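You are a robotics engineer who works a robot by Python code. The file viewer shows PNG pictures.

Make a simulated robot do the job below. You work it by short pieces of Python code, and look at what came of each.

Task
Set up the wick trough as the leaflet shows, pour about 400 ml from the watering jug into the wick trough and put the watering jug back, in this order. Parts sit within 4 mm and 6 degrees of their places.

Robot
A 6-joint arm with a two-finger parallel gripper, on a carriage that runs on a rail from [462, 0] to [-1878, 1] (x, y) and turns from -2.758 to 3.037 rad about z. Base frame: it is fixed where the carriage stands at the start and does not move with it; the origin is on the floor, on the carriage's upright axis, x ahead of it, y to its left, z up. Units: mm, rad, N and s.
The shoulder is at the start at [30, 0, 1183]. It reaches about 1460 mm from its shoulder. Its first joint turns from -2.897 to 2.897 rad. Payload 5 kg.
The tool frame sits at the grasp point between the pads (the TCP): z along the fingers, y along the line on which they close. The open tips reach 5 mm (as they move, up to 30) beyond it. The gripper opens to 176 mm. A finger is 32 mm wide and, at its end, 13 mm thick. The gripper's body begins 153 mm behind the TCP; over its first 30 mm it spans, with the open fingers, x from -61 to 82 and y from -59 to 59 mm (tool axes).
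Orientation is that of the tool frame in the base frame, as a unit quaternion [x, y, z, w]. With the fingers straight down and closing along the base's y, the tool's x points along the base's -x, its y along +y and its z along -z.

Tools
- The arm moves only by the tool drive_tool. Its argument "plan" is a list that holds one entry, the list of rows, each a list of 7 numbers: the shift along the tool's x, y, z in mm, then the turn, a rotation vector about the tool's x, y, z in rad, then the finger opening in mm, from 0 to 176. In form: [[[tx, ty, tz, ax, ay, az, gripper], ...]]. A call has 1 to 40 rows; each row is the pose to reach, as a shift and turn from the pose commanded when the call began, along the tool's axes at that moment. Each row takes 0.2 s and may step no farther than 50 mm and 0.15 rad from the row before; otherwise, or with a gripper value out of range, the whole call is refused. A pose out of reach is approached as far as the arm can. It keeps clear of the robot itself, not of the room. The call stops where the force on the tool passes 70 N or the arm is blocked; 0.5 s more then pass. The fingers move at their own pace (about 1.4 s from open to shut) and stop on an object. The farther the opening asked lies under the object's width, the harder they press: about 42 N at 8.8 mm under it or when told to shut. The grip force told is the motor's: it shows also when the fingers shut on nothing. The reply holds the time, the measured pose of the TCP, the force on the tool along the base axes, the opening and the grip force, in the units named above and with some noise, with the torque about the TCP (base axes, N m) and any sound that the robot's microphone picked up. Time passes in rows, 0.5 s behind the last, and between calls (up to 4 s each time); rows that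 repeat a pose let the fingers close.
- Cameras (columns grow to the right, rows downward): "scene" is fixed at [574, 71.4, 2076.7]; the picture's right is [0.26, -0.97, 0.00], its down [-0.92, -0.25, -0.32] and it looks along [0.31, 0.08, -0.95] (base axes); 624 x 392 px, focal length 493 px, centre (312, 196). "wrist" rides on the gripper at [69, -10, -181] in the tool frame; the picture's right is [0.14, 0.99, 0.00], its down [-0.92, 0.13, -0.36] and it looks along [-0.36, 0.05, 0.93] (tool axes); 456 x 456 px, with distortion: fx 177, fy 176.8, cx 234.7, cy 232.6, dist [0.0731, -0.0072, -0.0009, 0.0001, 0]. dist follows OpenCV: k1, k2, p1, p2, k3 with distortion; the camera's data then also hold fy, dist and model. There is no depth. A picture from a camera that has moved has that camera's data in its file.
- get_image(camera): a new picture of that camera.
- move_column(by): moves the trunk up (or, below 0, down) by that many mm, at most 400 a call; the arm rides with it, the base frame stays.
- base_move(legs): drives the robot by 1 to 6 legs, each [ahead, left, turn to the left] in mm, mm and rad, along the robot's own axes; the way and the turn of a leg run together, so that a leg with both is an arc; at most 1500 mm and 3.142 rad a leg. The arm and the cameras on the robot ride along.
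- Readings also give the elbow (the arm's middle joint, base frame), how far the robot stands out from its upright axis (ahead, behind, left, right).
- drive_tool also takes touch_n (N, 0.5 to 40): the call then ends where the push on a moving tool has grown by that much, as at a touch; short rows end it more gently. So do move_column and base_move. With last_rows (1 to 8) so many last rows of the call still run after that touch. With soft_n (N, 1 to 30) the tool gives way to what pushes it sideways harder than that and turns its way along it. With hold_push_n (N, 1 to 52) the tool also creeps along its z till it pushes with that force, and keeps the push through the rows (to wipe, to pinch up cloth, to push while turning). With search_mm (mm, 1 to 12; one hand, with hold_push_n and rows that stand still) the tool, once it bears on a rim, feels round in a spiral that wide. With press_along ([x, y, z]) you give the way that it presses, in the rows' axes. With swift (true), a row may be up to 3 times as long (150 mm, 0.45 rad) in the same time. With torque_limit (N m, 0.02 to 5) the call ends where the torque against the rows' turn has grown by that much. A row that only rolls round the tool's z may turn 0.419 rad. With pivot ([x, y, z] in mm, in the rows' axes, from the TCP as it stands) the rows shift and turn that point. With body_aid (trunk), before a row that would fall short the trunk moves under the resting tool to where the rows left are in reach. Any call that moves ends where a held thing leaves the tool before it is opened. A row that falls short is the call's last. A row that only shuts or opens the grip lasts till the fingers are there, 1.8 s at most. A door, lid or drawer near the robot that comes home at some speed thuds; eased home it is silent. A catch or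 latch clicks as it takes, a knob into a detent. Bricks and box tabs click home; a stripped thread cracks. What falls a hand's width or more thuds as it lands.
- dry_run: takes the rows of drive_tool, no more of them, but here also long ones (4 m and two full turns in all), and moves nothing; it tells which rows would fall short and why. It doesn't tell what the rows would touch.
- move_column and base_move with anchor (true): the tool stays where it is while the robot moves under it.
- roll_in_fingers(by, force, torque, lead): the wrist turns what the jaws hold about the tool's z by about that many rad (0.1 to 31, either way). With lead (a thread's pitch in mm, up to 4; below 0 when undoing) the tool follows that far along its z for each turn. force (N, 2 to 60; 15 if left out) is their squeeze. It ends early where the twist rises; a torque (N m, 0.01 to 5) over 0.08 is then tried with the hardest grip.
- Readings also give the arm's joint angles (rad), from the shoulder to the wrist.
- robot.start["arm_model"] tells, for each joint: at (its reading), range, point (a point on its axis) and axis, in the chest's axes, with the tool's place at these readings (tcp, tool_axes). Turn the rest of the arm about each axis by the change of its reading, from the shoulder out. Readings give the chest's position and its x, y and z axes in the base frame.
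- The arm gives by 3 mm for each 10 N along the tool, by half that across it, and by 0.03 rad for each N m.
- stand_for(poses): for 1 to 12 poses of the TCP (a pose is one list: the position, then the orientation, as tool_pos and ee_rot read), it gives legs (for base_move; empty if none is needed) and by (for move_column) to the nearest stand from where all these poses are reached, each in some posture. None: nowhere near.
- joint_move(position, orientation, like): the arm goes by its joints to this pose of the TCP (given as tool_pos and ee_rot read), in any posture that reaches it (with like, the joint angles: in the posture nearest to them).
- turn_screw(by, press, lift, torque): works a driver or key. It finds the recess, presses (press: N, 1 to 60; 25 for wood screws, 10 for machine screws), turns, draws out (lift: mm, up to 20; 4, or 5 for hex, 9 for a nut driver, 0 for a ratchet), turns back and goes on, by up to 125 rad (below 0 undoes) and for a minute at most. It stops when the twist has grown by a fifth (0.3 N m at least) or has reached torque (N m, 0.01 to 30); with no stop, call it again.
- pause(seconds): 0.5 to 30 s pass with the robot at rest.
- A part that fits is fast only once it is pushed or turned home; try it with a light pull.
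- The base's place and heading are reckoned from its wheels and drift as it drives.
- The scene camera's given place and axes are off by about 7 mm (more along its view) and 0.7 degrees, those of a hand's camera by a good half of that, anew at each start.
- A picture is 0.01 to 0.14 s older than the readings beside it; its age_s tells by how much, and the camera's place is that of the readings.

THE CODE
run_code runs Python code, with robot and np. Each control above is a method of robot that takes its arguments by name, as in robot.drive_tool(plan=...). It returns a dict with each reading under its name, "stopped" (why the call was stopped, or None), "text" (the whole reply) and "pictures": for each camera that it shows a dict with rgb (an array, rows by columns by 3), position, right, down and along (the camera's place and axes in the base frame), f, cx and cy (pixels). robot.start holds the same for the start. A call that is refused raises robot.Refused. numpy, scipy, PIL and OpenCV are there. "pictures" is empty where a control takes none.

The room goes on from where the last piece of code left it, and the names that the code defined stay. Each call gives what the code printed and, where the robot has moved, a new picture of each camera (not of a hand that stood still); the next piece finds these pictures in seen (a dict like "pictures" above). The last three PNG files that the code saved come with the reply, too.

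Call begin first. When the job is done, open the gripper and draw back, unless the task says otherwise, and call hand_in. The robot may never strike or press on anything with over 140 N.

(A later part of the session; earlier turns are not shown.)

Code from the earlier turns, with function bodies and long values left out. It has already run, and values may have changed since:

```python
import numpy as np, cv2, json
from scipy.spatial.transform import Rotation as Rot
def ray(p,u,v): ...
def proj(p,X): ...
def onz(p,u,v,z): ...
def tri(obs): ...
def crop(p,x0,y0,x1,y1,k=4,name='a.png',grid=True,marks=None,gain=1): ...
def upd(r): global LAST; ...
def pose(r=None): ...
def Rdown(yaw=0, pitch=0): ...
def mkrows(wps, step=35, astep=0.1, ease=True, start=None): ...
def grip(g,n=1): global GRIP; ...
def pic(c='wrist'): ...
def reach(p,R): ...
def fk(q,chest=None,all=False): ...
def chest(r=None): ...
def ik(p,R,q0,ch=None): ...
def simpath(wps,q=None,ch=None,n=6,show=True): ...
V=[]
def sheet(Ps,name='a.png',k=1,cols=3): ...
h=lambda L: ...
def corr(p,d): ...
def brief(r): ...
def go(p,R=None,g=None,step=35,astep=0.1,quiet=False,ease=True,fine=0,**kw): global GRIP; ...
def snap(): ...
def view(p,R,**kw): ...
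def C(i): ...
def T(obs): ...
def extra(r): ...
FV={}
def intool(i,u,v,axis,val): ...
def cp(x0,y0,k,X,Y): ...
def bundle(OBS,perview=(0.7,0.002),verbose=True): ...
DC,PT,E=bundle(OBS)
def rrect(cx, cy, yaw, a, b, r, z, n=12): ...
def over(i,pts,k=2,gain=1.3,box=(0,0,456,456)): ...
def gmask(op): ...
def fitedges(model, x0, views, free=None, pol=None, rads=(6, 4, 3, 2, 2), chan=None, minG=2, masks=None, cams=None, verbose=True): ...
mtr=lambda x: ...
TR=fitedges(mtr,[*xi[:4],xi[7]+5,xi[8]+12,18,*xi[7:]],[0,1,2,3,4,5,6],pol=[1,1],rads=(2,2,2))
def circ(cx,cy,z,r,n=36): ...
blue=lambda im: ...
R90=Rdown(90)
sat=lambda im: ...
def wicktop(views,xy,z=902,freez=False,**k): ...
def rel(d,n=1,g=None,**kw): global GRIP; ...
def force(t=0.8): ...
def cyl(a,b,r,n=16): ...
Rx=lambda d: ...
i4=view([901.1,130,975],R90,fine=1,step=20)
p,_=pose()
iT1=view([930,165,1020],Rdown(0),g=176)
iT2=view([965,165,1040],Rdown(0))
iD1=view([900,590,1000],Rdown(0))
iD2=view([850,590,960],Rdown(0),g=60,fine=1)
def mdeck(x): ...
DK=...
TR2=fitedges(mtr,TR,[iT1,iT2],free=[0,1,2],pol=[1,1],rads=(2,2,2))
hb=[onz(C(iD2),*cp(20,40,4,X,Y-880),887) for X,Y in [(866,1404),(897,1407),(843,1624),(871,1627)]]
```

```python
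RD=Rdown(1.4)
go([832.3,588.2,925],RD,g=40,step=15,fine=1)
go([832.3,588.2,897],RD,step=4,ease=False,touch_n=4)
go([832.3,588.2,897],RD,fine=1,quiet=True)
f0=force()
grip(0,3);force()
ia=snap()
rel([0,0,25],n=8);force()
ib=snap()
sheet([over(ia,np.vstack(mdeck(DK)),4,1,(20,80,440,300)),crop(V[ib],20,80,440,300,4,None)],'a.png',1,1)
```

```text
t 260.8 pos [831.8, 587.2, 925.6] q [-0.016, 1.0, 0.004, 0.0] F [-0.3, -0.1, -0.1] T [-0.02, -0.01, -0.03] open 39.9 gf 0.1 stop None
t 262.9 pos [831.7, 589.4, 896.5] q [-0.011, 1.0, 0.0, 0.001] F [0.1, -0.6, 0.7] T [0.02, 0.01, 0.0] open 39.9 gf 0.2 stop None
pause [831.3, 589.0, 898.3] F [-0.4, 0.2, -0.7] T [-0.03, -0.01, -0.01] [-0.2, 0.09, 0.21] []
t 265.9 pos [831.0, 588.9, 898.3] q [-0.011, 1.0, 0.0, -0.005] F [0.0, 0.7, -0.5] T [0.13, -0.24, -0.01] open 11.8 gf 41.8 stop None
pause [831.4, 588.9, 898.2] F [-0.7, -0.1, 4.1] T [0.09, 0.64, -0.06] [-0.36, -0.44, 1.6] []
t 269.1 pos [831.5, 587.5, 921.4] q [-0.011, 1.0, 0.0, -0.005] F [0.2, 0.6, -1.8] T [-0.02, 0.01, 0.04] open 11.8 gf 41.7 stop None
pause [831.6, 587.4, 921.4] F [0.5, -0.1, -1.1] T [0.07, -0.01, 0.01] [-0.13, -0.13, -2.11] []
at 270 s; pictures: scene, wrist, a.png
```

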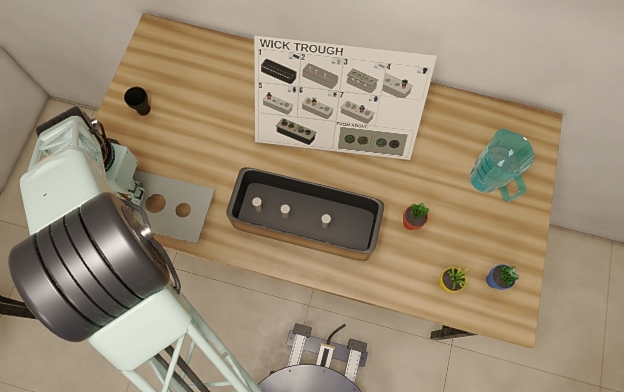

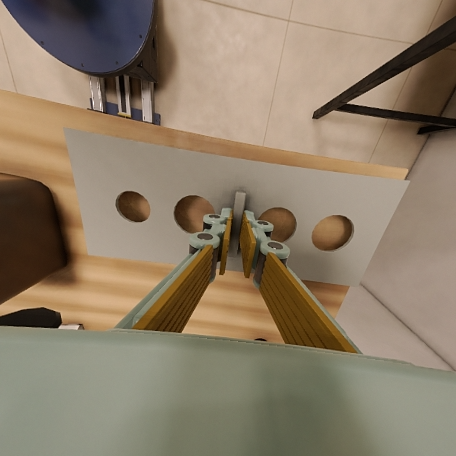

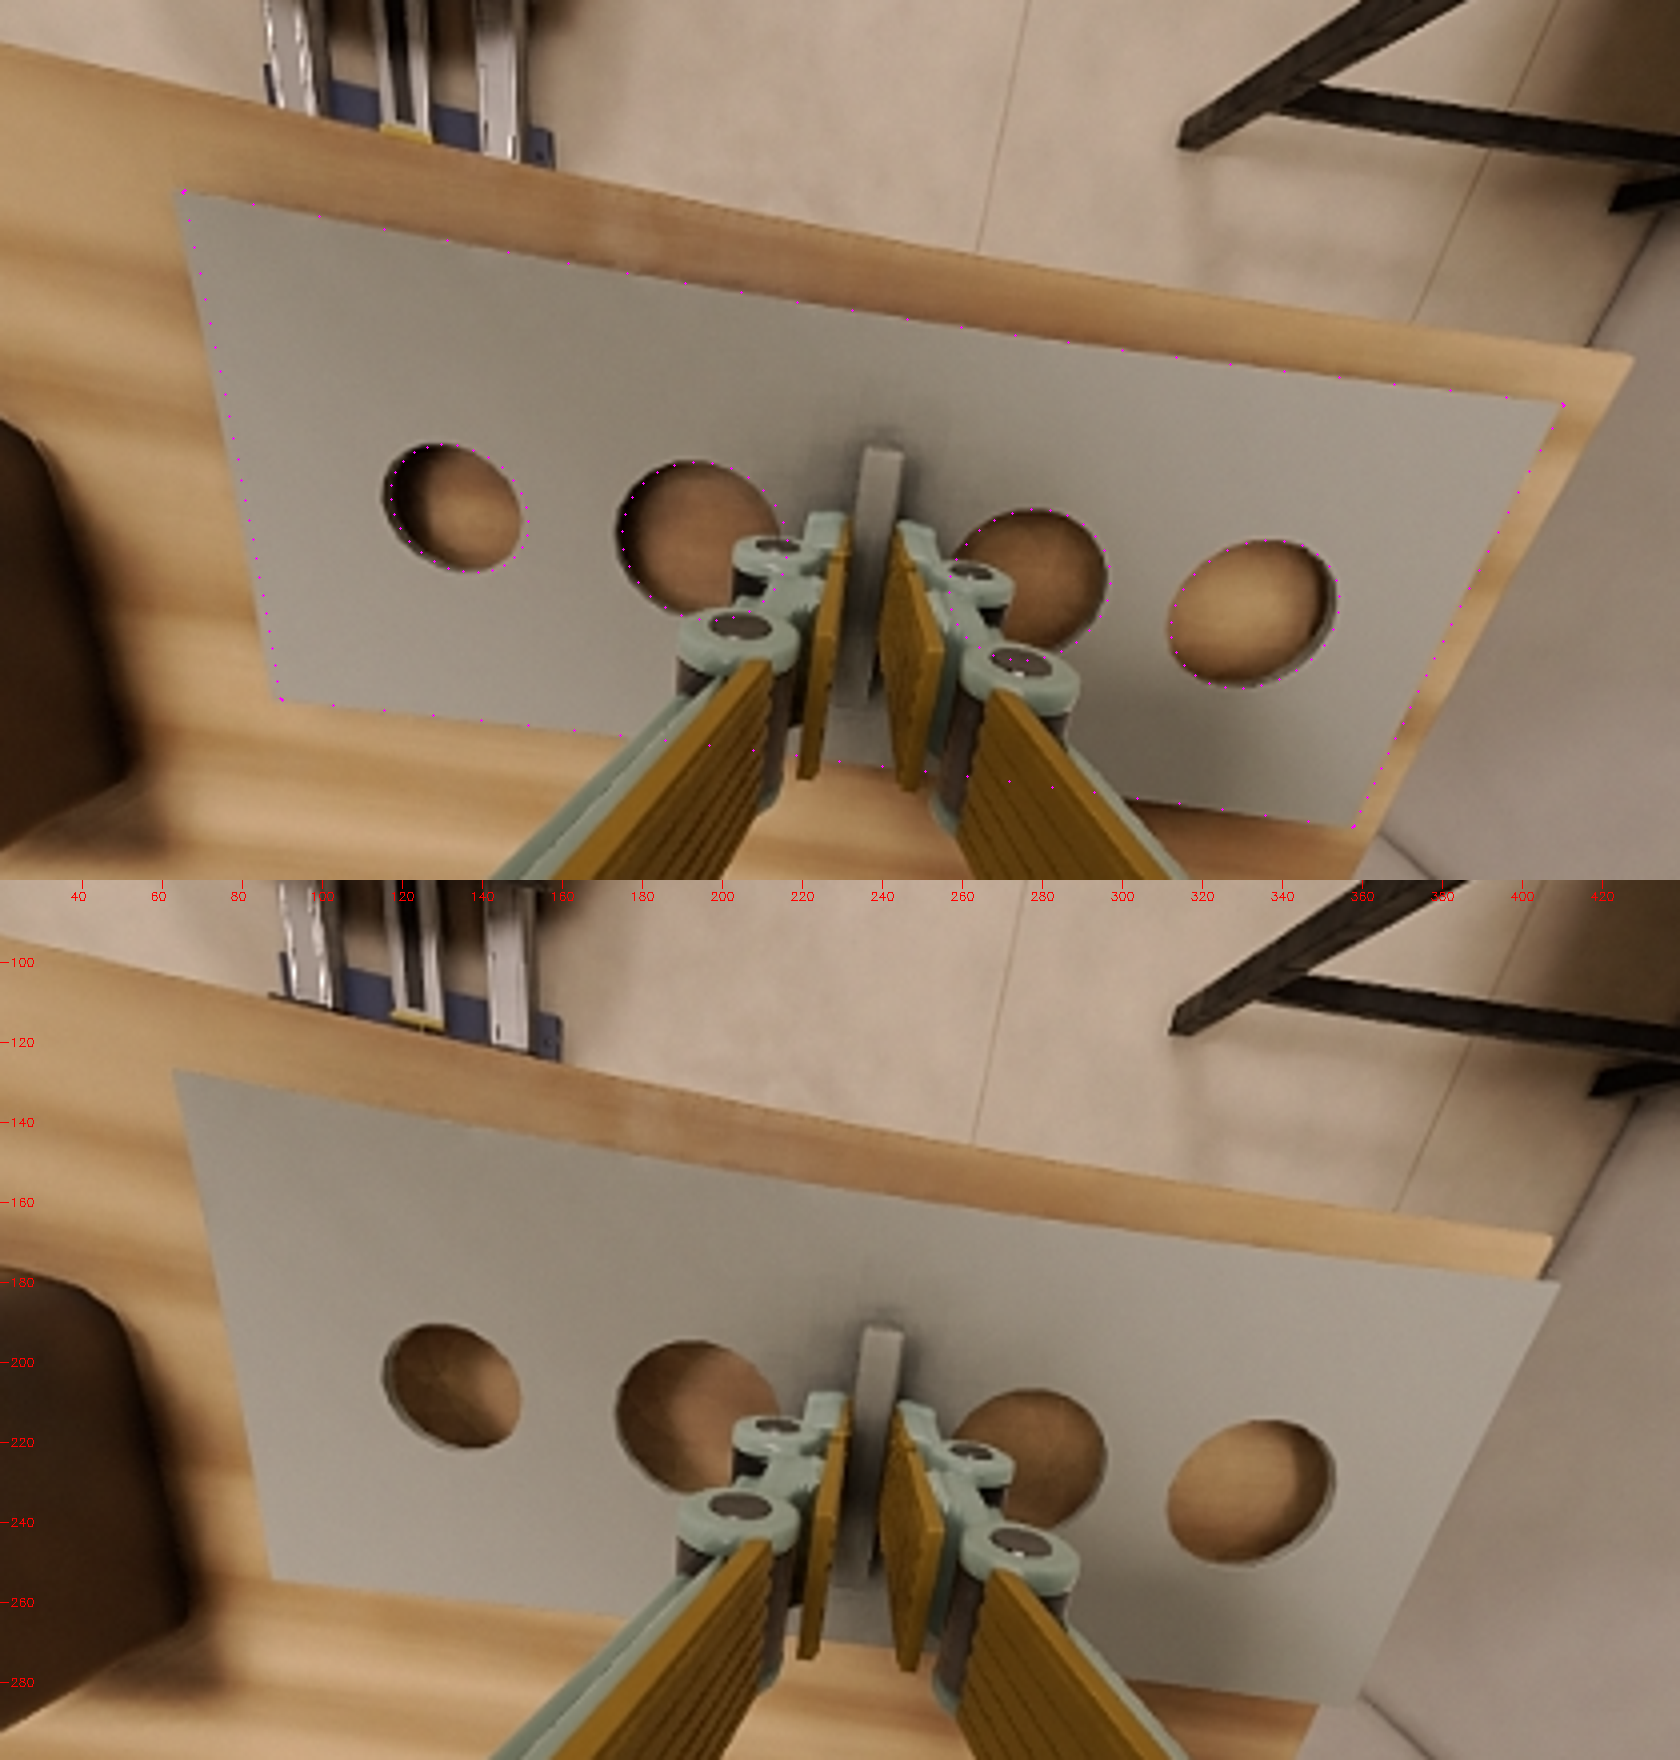

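```python
L0=mdeck([0,0,0,0,*DK[4:]])
def mdeck6(x):
    R=Rot.from_rotvec(x[3:6]);return [R.apply(L)+x[:3] for L in L0]
def deckin(i,x0):
    x=fitedges(mdeck6,x0,[i],pol=[0,0,0,0,0],rads=(3,2,2),chan=blue)
    Rt=V[i]['tR'];pt=Rt.inv().apply(x[:3]-V[i]['tp']);Rr=Rt.inv()*Rot.from_rotvec(x[3:6]);print('in hand',pt,(Rr*Rdown(0)).as_rotvec());return pt,Rr
dpa,dRa=deckin(ia,[832,588,866,0,0,.023])
dp,dR=deckin(ib,[832,586.5,889,0,0,.023])
go([831.6,587.4,1045],RD,step=20,quiet=True)
def toolfor(pos,Robj,dp,dR):
    Rt=Robj*dR.inv();return np.array(pos)-Rt.apply(dp),Rt
Rtr=Rot.from_euler('z',0.0135)
pT,RT=toolfor([901.4,162.4,955],Rtr,dp,dR);print(pT,RT.as_quat())
go([pT[0],pT[1],1045],RT,step=25,quiet=True)
i=view([pT[0],pT[1],1012],RT,step=10,fine=2)
sheet([over(i,np.vstack(mtr(TR2)+[circ(*PT['peg%d'%j][:2],907,11.2) for j in range(3)]),4,1.2,(20,80,440,300))],'a.png',1,1)
```

```text
fit [832.02  586.979 867.258  -0.      0.003   0.023] n 180 med|res| 0.12
in hand [-1.187 -1.944 30.932] [ 0.    -0.007 -0.001]
fit [832.021 587.51  890.101  -0.001  -0.002   0.023] n 177 med|res| 0.13
in hand [-0.736  0.097 31.293] [ 0.001 -0.012 -0.001]
[901.027 162.269 986.3  ] [-0.006  1.     0.    -0.006]
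view 48 [ 901.5  163.  1011.2]
at 280 s; pictures: scene, wrist, a.png
```

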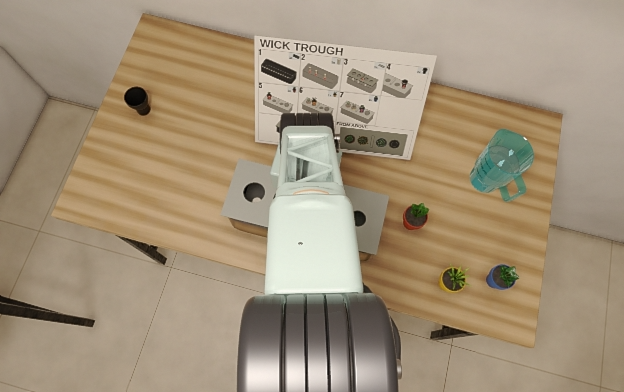

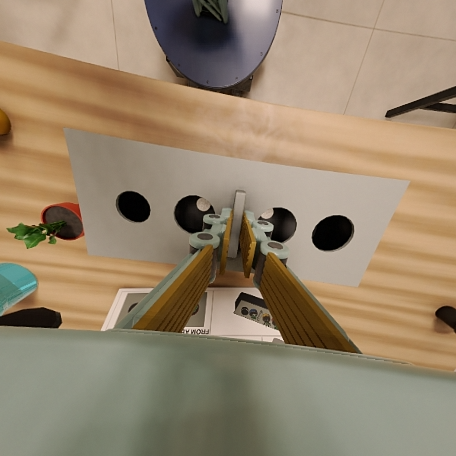

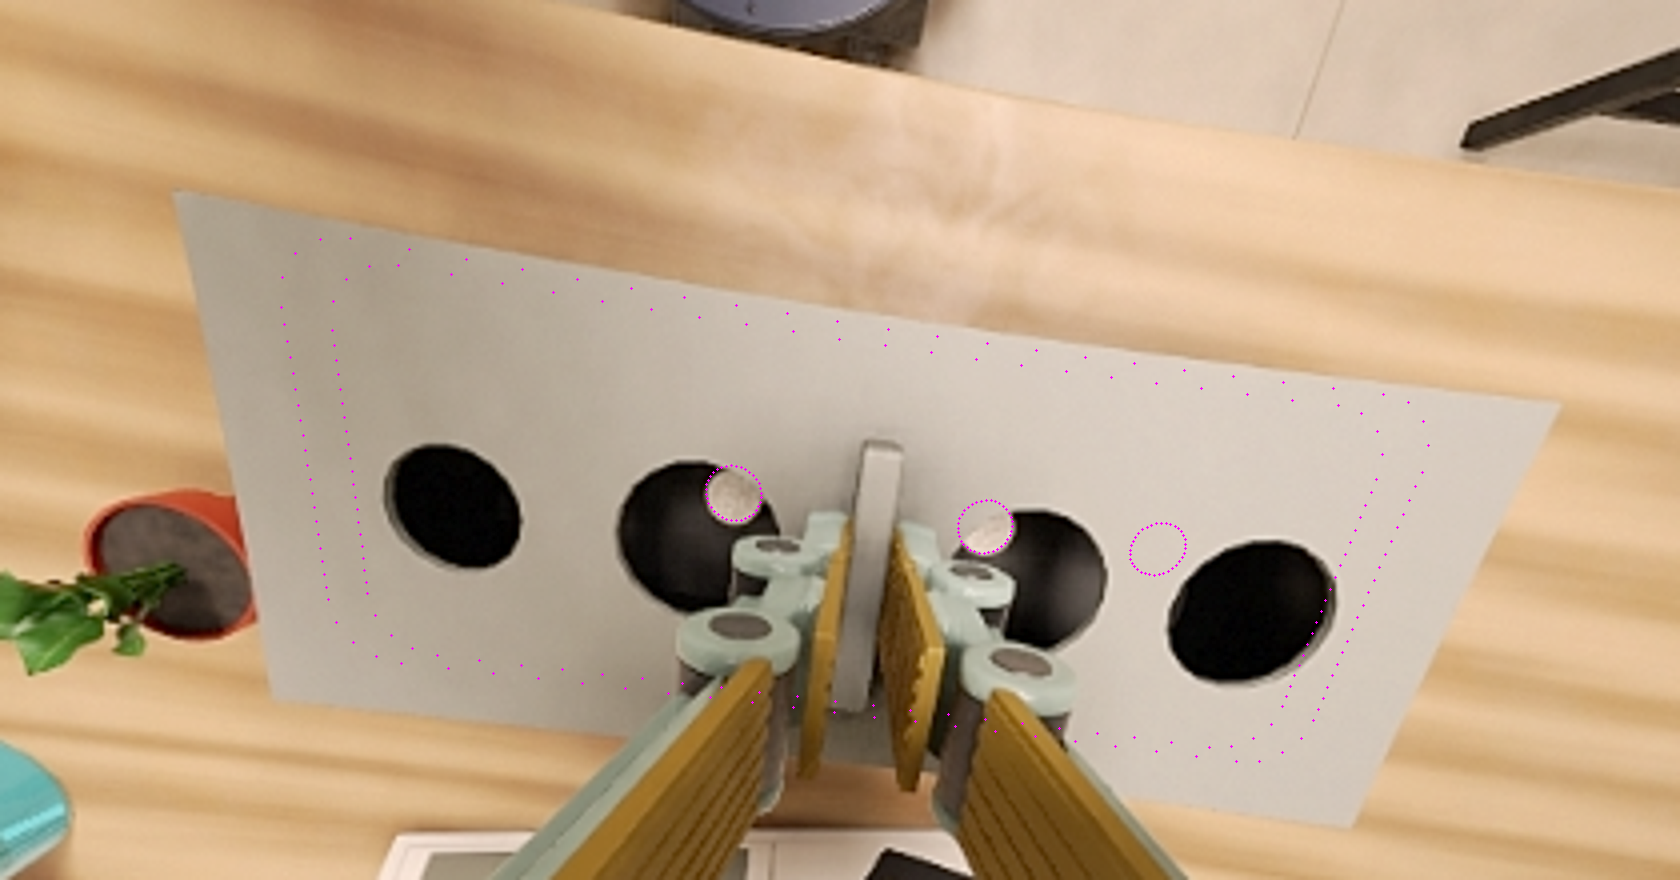

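```python
r=go([pT[0],pT[1],978],RT,step=1.5,ease=False,touch_n=4);force()
```

```text
t 284.1 pos [901.9, 162.1, 993.4] q [-0.006, 1.0, 0.001, -0.003] F [-0.6, 0.1, -2.6] T [0.03, -0.05, 0.0] open 11.8 gf 42.3 stop stopped in row 16: the force on the tool changed by as much as was asked; the commanded pose now lies on the row's line, as far along as the tool got
    stopped in row 16: the force on the tool changed by as much as was asked; the commanded pose now lies on the row's line, as far along as the tool got
pause [901.9, 162.1, 993.4] F [-0.3, -0.1, -2.7] T [0.04, 0.02, 0.0] [-0.35, 0.14, -2.11] []
at 285 s; pictures: scene, wrist
```

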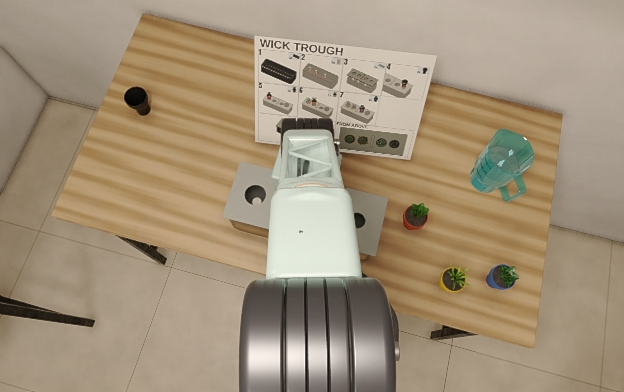

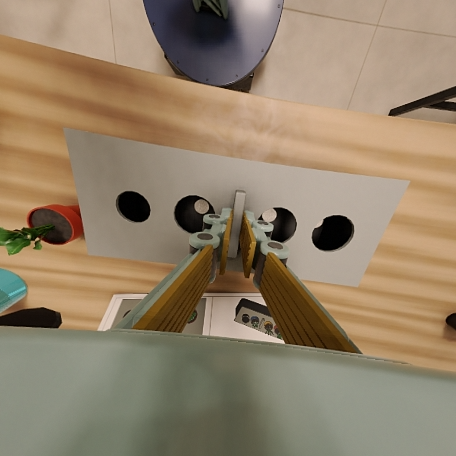

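```python
for k in range(3):
    rel([0,0,-1.2]);force()
```

```text
t 285.4 pos [901.4, 161.4, 991.6] q [-0.006, 1.0, 0.001, -0.003] F [0.4, 0.1, -1.9] T [0.01, 0.01, 0.0] open 11.8 gf 41.8 stop None
pause [901.5, 161.4, 991.6] F [-0.8, 1.1, -1.7] T [-0.02, -0.02, 0.02] [-0.36, -0.1, -2.2] []
t 286.7 pos [901.0, 163.0, 989.3] q [-0.006, 1.0, 0.001, -0.003] F [-1.1, 0.7, -1.2] T [0.04, 0.07, 0.1] open 11.8 gf 41.5 stop None
pause [901.0, 162.9, 989.2] F [-0.9, -0.2, -1.8] T [0.02, 0.02, 0.05] [-0.22, 0.07, -2.01] []
t 288.0 pos [900.6, 163.3, 988.8] q [-0.006, 1.0, 0.001, -0.004] F [0.3, 0.5, -2.0] T [0.06, 0.04, 0.06] open 11.8 gf 41.3 stop None
pause [900.5, 163.2, 988.8] F [-0.2, 0.0, -2.2] T [0.0, 0.01, 0.01] [-0.52, -0.02, -2.25] []
at 289 s; pictures: scene, wrist
```

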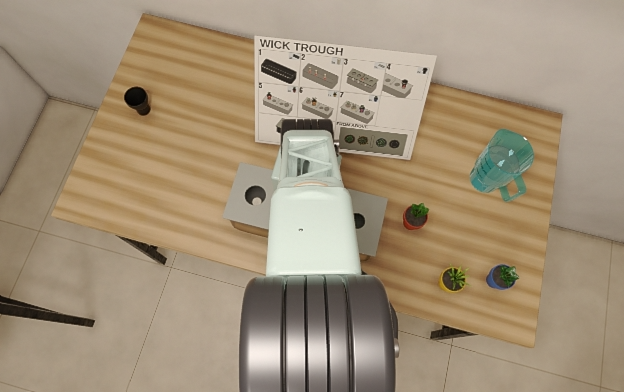

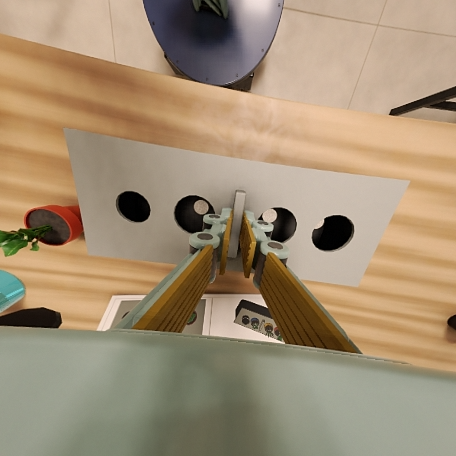

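```python
rel([0,0,-9],n=8,touch_n=5);force()
rel([0,0,-2],n=2);force()
```

```text
t 290.1 pos [901.1, 163.2, 987.6] q [-0.006, 1.0, 0.0, -0.004] F [0.1, -0.7, -3.5] T [0.01, -0.02, 0.03] open 11.8 gf 41.6 stop stopped in row 4: the force on the tool changed by as much as was asked; the commanded pose now lies on the row's line, as far along as the tool got
    stopped in row 4: the force on the tool changed by as much as was asked; the commanded pose now lies on the row's line, as far along as the tool got
pause [901.1, 163.3, 987.7] F [-1.0, 0.0, -2.7] T [-0.06, 0.01, 0.03] [-0.11, 0.1, -2.56] []
t 291.5 pos [902.2, 163.7, 988.4] q [-0.006, 1.0, 0.0, -0.003] F [-1.2, 1.1, 7.2] T [0.05, 0.36, -0.06] open 11.8 gf 41.3 stop None
pause [902.2, 163.4, 988.3] F [0.3, 0.9, 0.6] T [-0.01, 0.21, -0.02] [-0.52, 0.23, 2.92] []
at 292 s; pictures: scene, wrist
```

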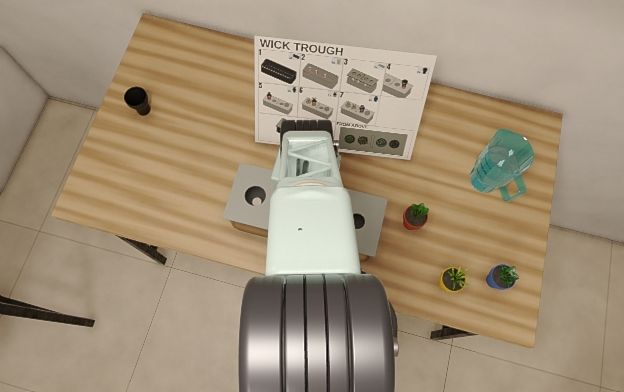

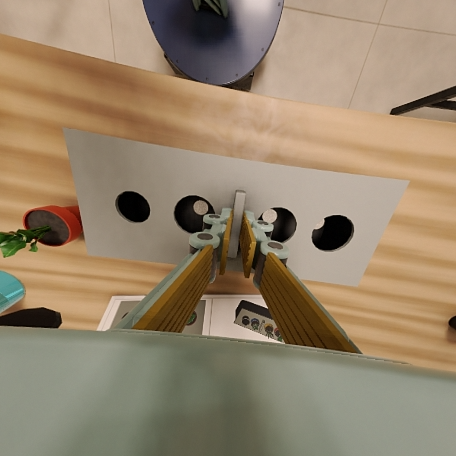

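```python
grip(40,2)
p,_=pose()
go([p[0],p[1],1050],Rdown(0),step=15,quiet=True)
i1=view([940,165,1060],Rdown(0),g=176)
i2=view([1000,165,1060],Rdown(0))
x=fitedges(mdeck6,[901.4,162.5,956,0,0,.0135],[i1,i2],pol=[0,0,0,0,0],rads=(3,2,2),chan=blue);DKP=x
sheet([over(k,np.vstack(mdeck6(x)+[circ(*PT['peg%d'%j][:2],907,11.2) for j in range(3)]),4,1.2,(20,30,440,250)) for k in (i1,i2)],'a.png',1,1)
```

```text
t 293.2 pos [900.4, 162.8, 984.8] q [-0.006, 1.0, 0.0, -0.003] F [0.7, -0.6, 0.6] T [0.03, 0.02, -0.01] open 40.5 gf 0.0 stop None
view 49 [ 943.4  164.6 1062.1]
view 50 [1000.4  164.9 1058.7]
fit [902.449 162.348 956.454  -0.001  -0.006   0.012] n 426 med|res| 0.35
at 299 s; pictures: scene, wrist, a.png
```

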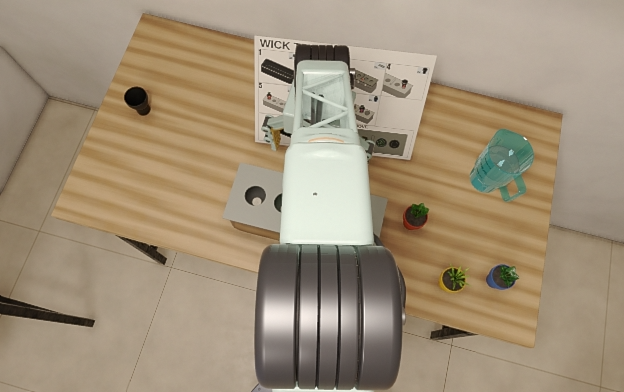

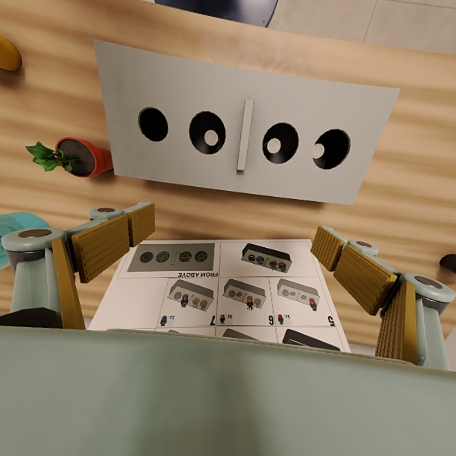

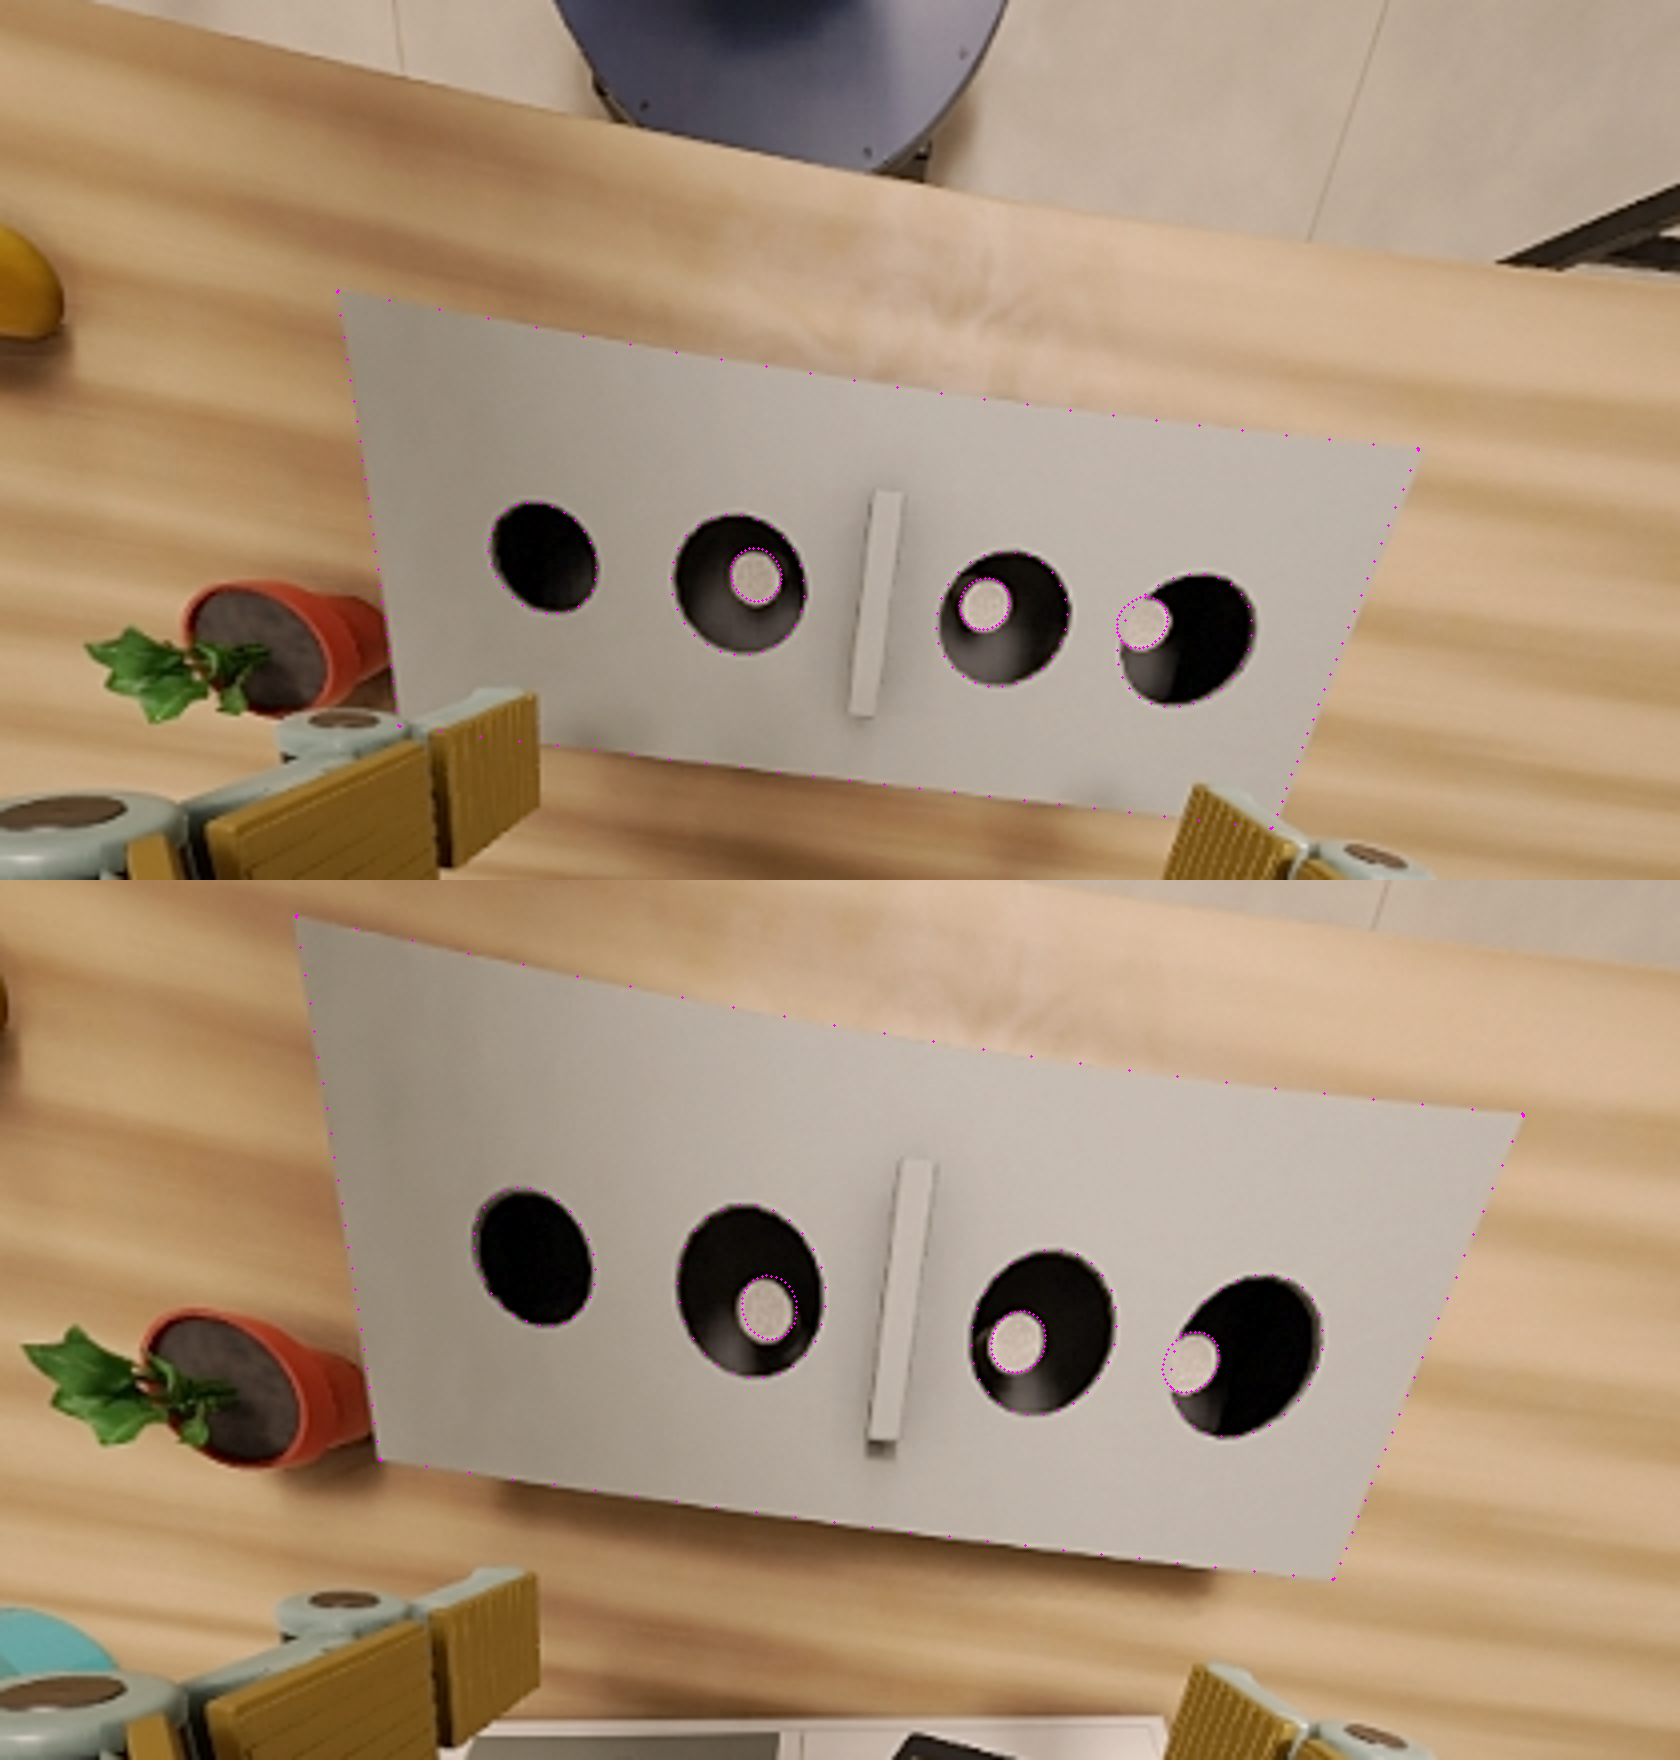

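```python
FI=fitedges(lambda x:[circ(*x)],[1087.3,678,922.7,27],[7,8,9,10,23,24],pol=[1],rads=(4,3,2,2))
M=np.vstack([circ(*FI),circ(FI[0],FI[1],849,17.5),circ(FI[0],FI[1],884,17.5)])
sheet([over(32,M,8,2,(100,190,200,290)),over(34,M,8,2,(100,170,200,270)),over(24,M,8,2,(65,100,165,200)),over(29,M,8,2,(210,260,310,360))],'a.png',1,2)
```

```text
fit [1088.466  677.983  926.225   28.653] n 197 med|res| 0.5
at 299 s; pictures: a.png
```

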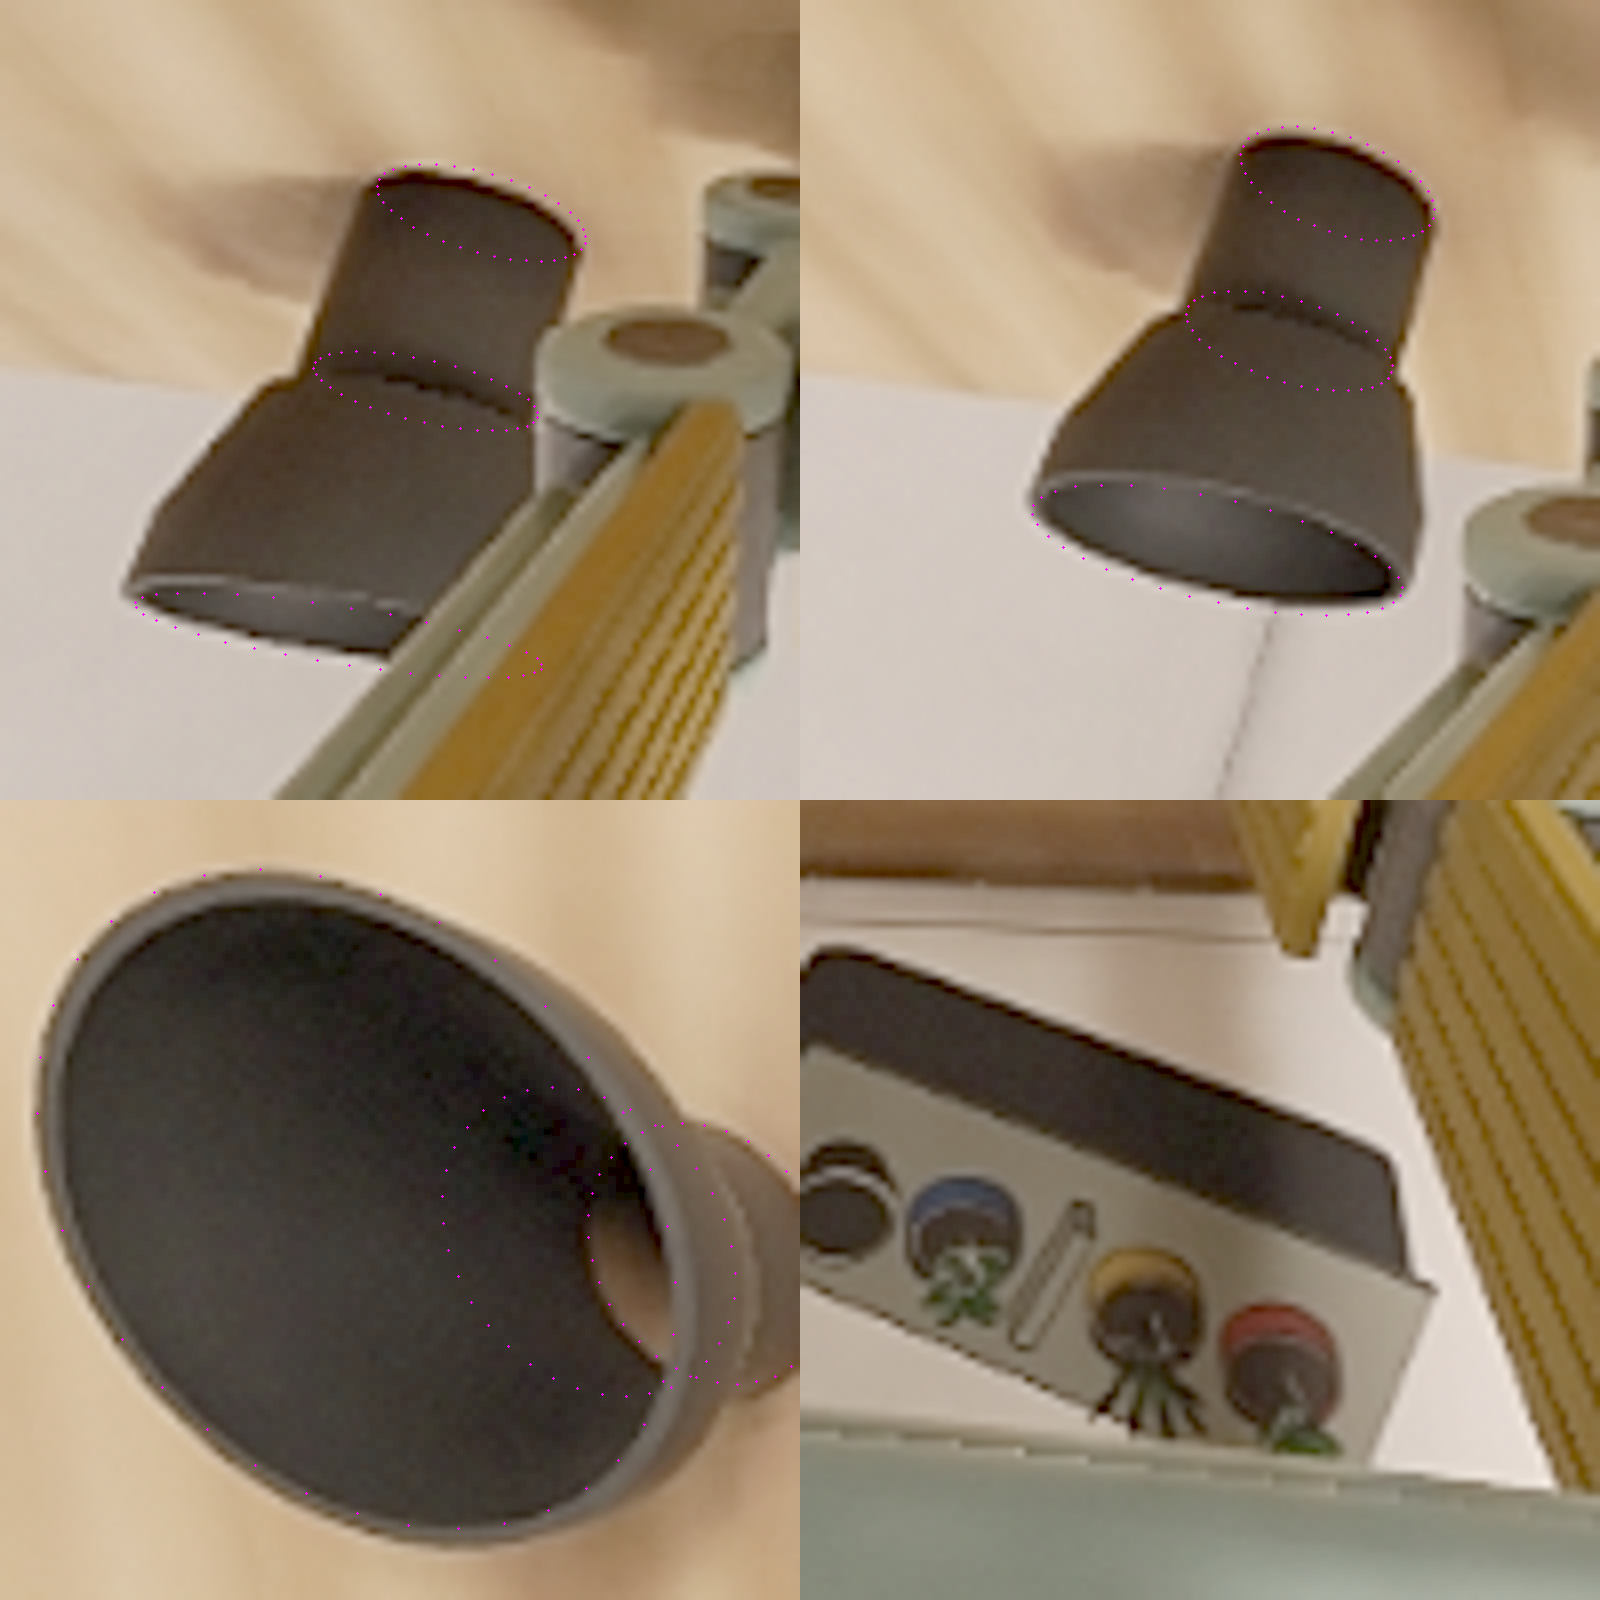

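```python
R0=Rdown(0)
go([1000,450,1080],R0,g=90,quiet=True)
go([1088,678,1030],R0,quiet=True)
i=view([1088,678,975],R0,fine=1,step=15)
x=fitedges(lambda x:[circ(*x)],[1088.5,678,924,28.8],[i],free=[0,1,3],pol=[1],rads=(4,3,2,2))
i2=view([x[0],x[1],934],R0,g=80,fine=2,step=10)
x2=fitedges(lambda x:[circ(*x)],x,[i2],free=[0,1,3],pol=[1],rads=(3,2,2))
sheet([over(i,circ(*x),7,1.5,(180,170,300,280)),over(i2,circ(*x2),7,1.5,(180,170,300,280))],'a.png',1,2)
```

```text
view 51 [1089.   676.3  975.2]
fit [1088.686  677.35   924.      29.744] n 36 med|res| 0.15
view 52 [1089.1  676.3  935.3]
fit [1087.351  677.975  924.      29.911] n 36 med|res| 0.13
at 309 s; pictures: scene, wrist, a.png
```

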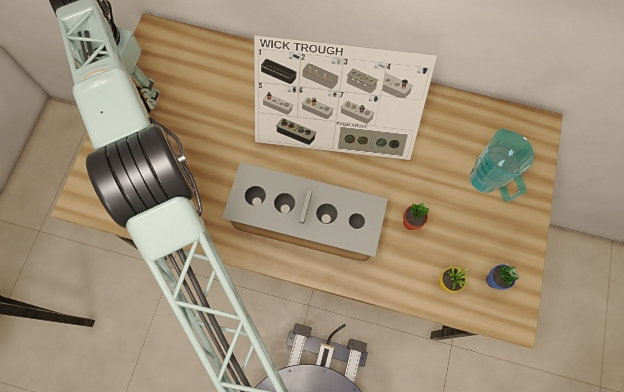

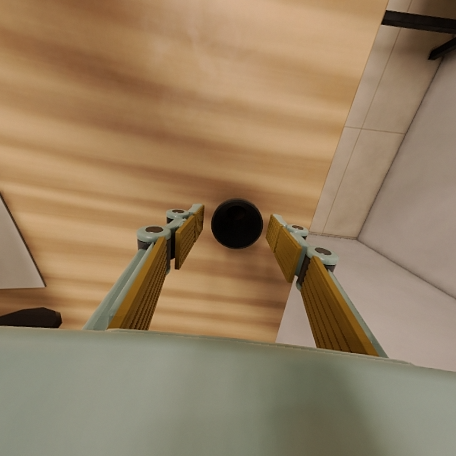

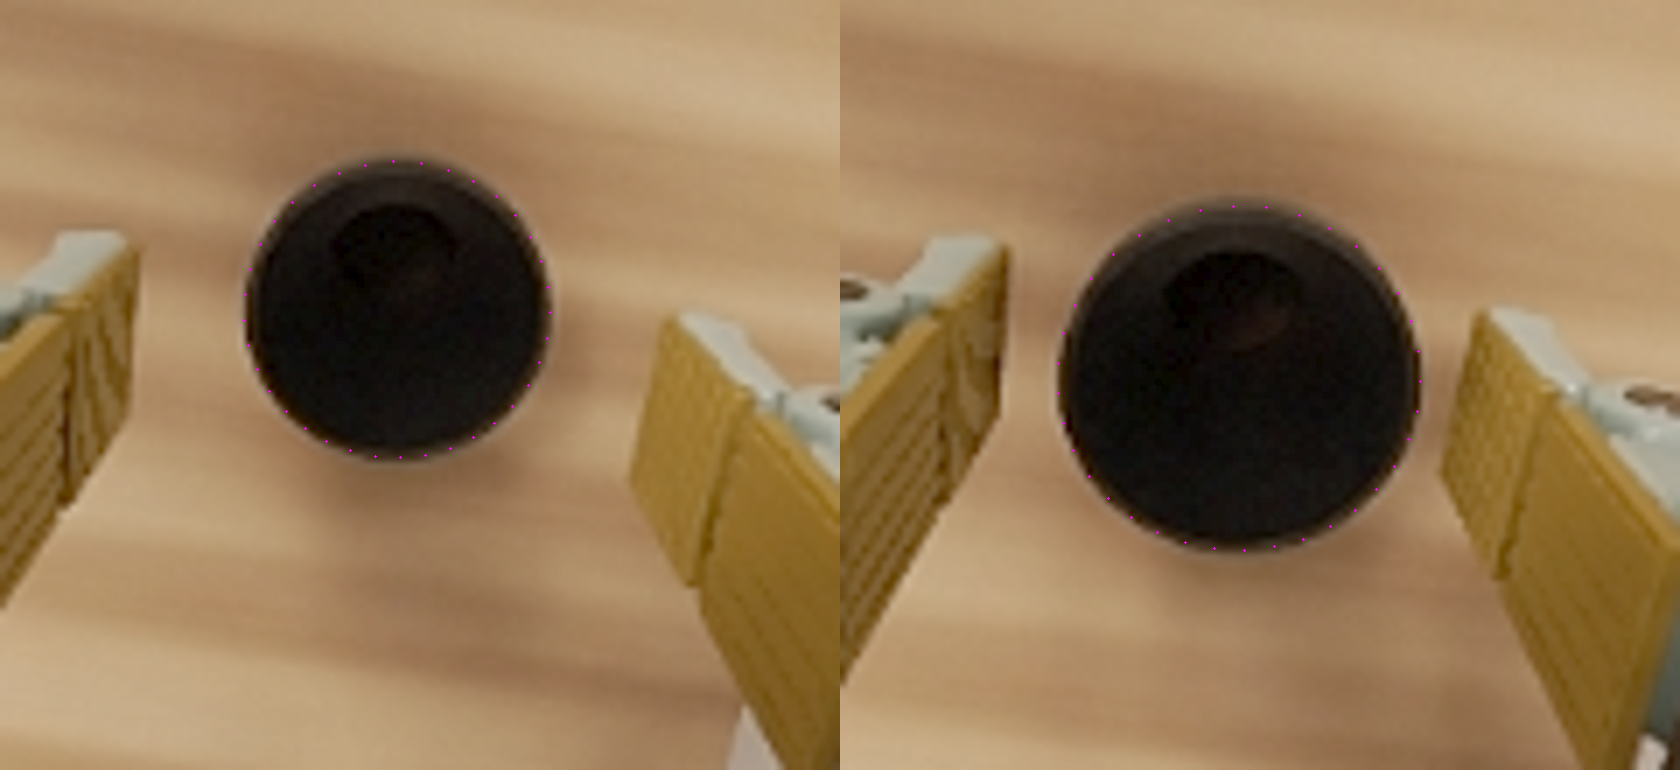

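```python
go([1088.8,677.6,932],R0,fine=1)
grip(54,3)
ia=snap()
go([1080,672,1010],R0,step=15,quiet=True);force()
go([1000,560,1090],R0,quiet=True)
H=[Rot.from_rotvec(DKP[3:]).apply([0,DK[6+k],0])+DKP[:3] for k in range(4)];print(np.array(H))
go([H[3][0],H[3][1]+60,1090],R0,quiet=True)
ib=view([H[3][0]+30,H[3][1],1070],R0,fine=1,step=20)
xa=fitedges(lambda x:[circ(*x)],[*V[ia]['tp'][:2],924,29.8],[ia],free=[0,1],pol=[1],rads=(3,2,2));print(xa[:3]-V[ia]['tp'])
xd=fitedges(mdeck6,DKP,[ib],pol=[0,0,0,0,0],rads=(3,2,2),chan=blue,free=[0,1,5])
sheet([over(ia,circ(*xa),7,1.5,(180,150,300,280)),over(ib,np.vstack(mdeck6(xd)),7,1.5,(180,150,300,280))],'a.png',1,2)
```

```text
t 310.5 pos [1089.7, 678.4, 930.4] q [0.0, 1.0, -0.002, 0.0] F [-0.6, 0.1, 0.3] T [-0.01, 0.05, 0.01] open 80.0 gf 0.0 stop None
t 311.7 pos [1089.2, 676.3, 931.9] q [0.001, 1.0, 0.003, -0.001] F [-0.5, 0.8, 0.7] T [0.01, 0.03, 0.0] open 57.7 gf 13.9 stop None
pause [1079.6, 673.3, 1008.6] F [0.6, -0.1, 0.2] T [-0.04, -0.01, -0.01] [0.27, 0.09, 0.09] []
[[900.913 286.566 956.358]
 [901.81  214.008 956.414]
 [903.089 110.637 956.493]
 [903.988  37.894 956.549]]
view 54 [ 933.4   39.1 1070.2]
fit [1087.835  678.042  924.      29.8  ] n 20 med|res| 0.25
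[-1.365  1.742 -7.9  ]
fit [902.341 161.23  956.454  -0.001  -0.006   0.012] n 188 med|res| 0.25
at 323 s; pictures: scene, wrist, a.png
```

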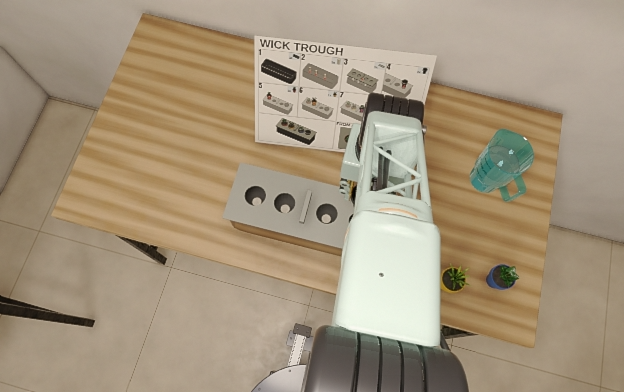

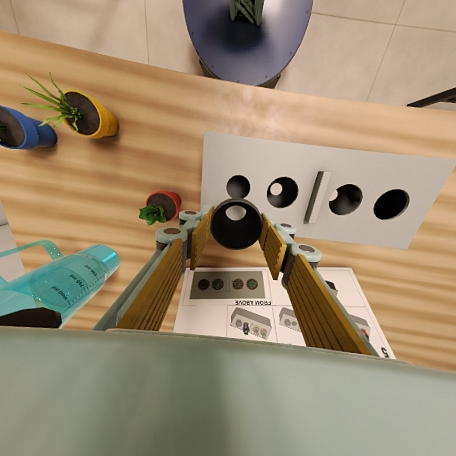

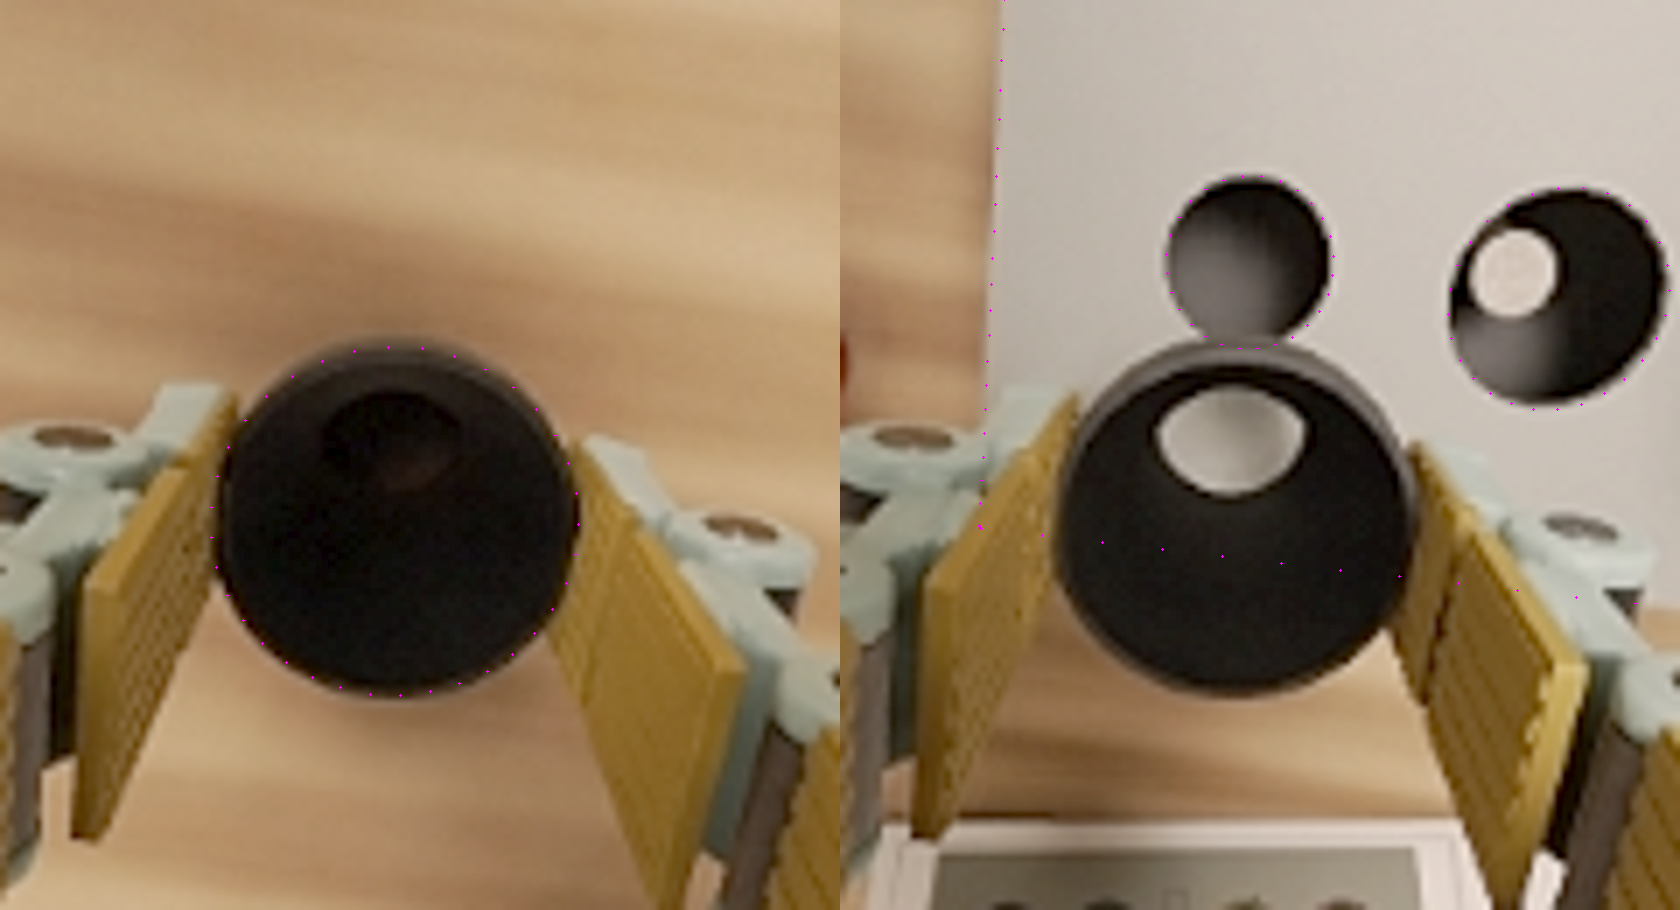

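```python
ps=[];Ms=[]
for k in range(7,len(V)):
    P=V[k];Ri=P['tR'].inv();ps.append(Ri.apply(P['position']-P['tp']));Ms.append(Ri.as_matrix()@np.array([P['right'],P['down'],P['along']]).T)
print(np.mean(ps,0),np.std(ps,0));Mm=np.mean(Ms,0)
def Ctool(i):
    # camera of view i placed by the tool's reading (for in-hand measures)
    P=dict(V[i]);M=P['tR'].as_matrix()@Mm;P['position']=P['tp']+P['tR'].apply(np.mean(ps,0));P['right'],P['down'],P['along']=M.T;return corr(P,DC)
tp=V[ib]['tp']
x=fitedges(lambda x:[circ(*x)],[tp[0],tp[1],tp[2]-8,27],[ib],free=[0,1,3],pol=[1],rads=(2,2,2),cams={ib:Ctool(ib)});print(x[:3]-tp)
tgt=np.array([903.9,37.3])-(x[:2]-tp[:2])*[1,0.5];print(tgt)
go([*tgt,1050],R0,fine=2,step=10)
r=go([*tgt,996],R0,step=2,ease=False,touch_n=3);force()
```

```text
[  68.66    -9.418 -181.008] [0.848 1.169 0.595]
fit [ 933.724   38.75  1062.2     28.823] n 23 med|res| 0.13
[ 0.324 -0.35  -8.   ]
[903.576  37.475]
t 325.7 pos [903.4, 37.2, 1050.0] q [-0.002, 1.0, -0.001, -0.001] F [0.1, 0.3, 0.3] T [0.0, -0.04, -0.04] open 57.7 gf 13.9 stop None
t 331.6 pos [904.0, 38.0, 996.2] q [0.002, 1.0, 0.004, 0.0] F [-0.5, 0.3, -0.6] T [0.02, 0.01, 0.03] open 57.7 gf 13.9 stop None
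pause [903.8, 38.0, 996.5] F [0.8, -0.6, -0.4] T [-0.02, 0.01, 0.02] [-0.09, -0.09, 0.15] []
at 332 s; pictures: scene, wrist
```

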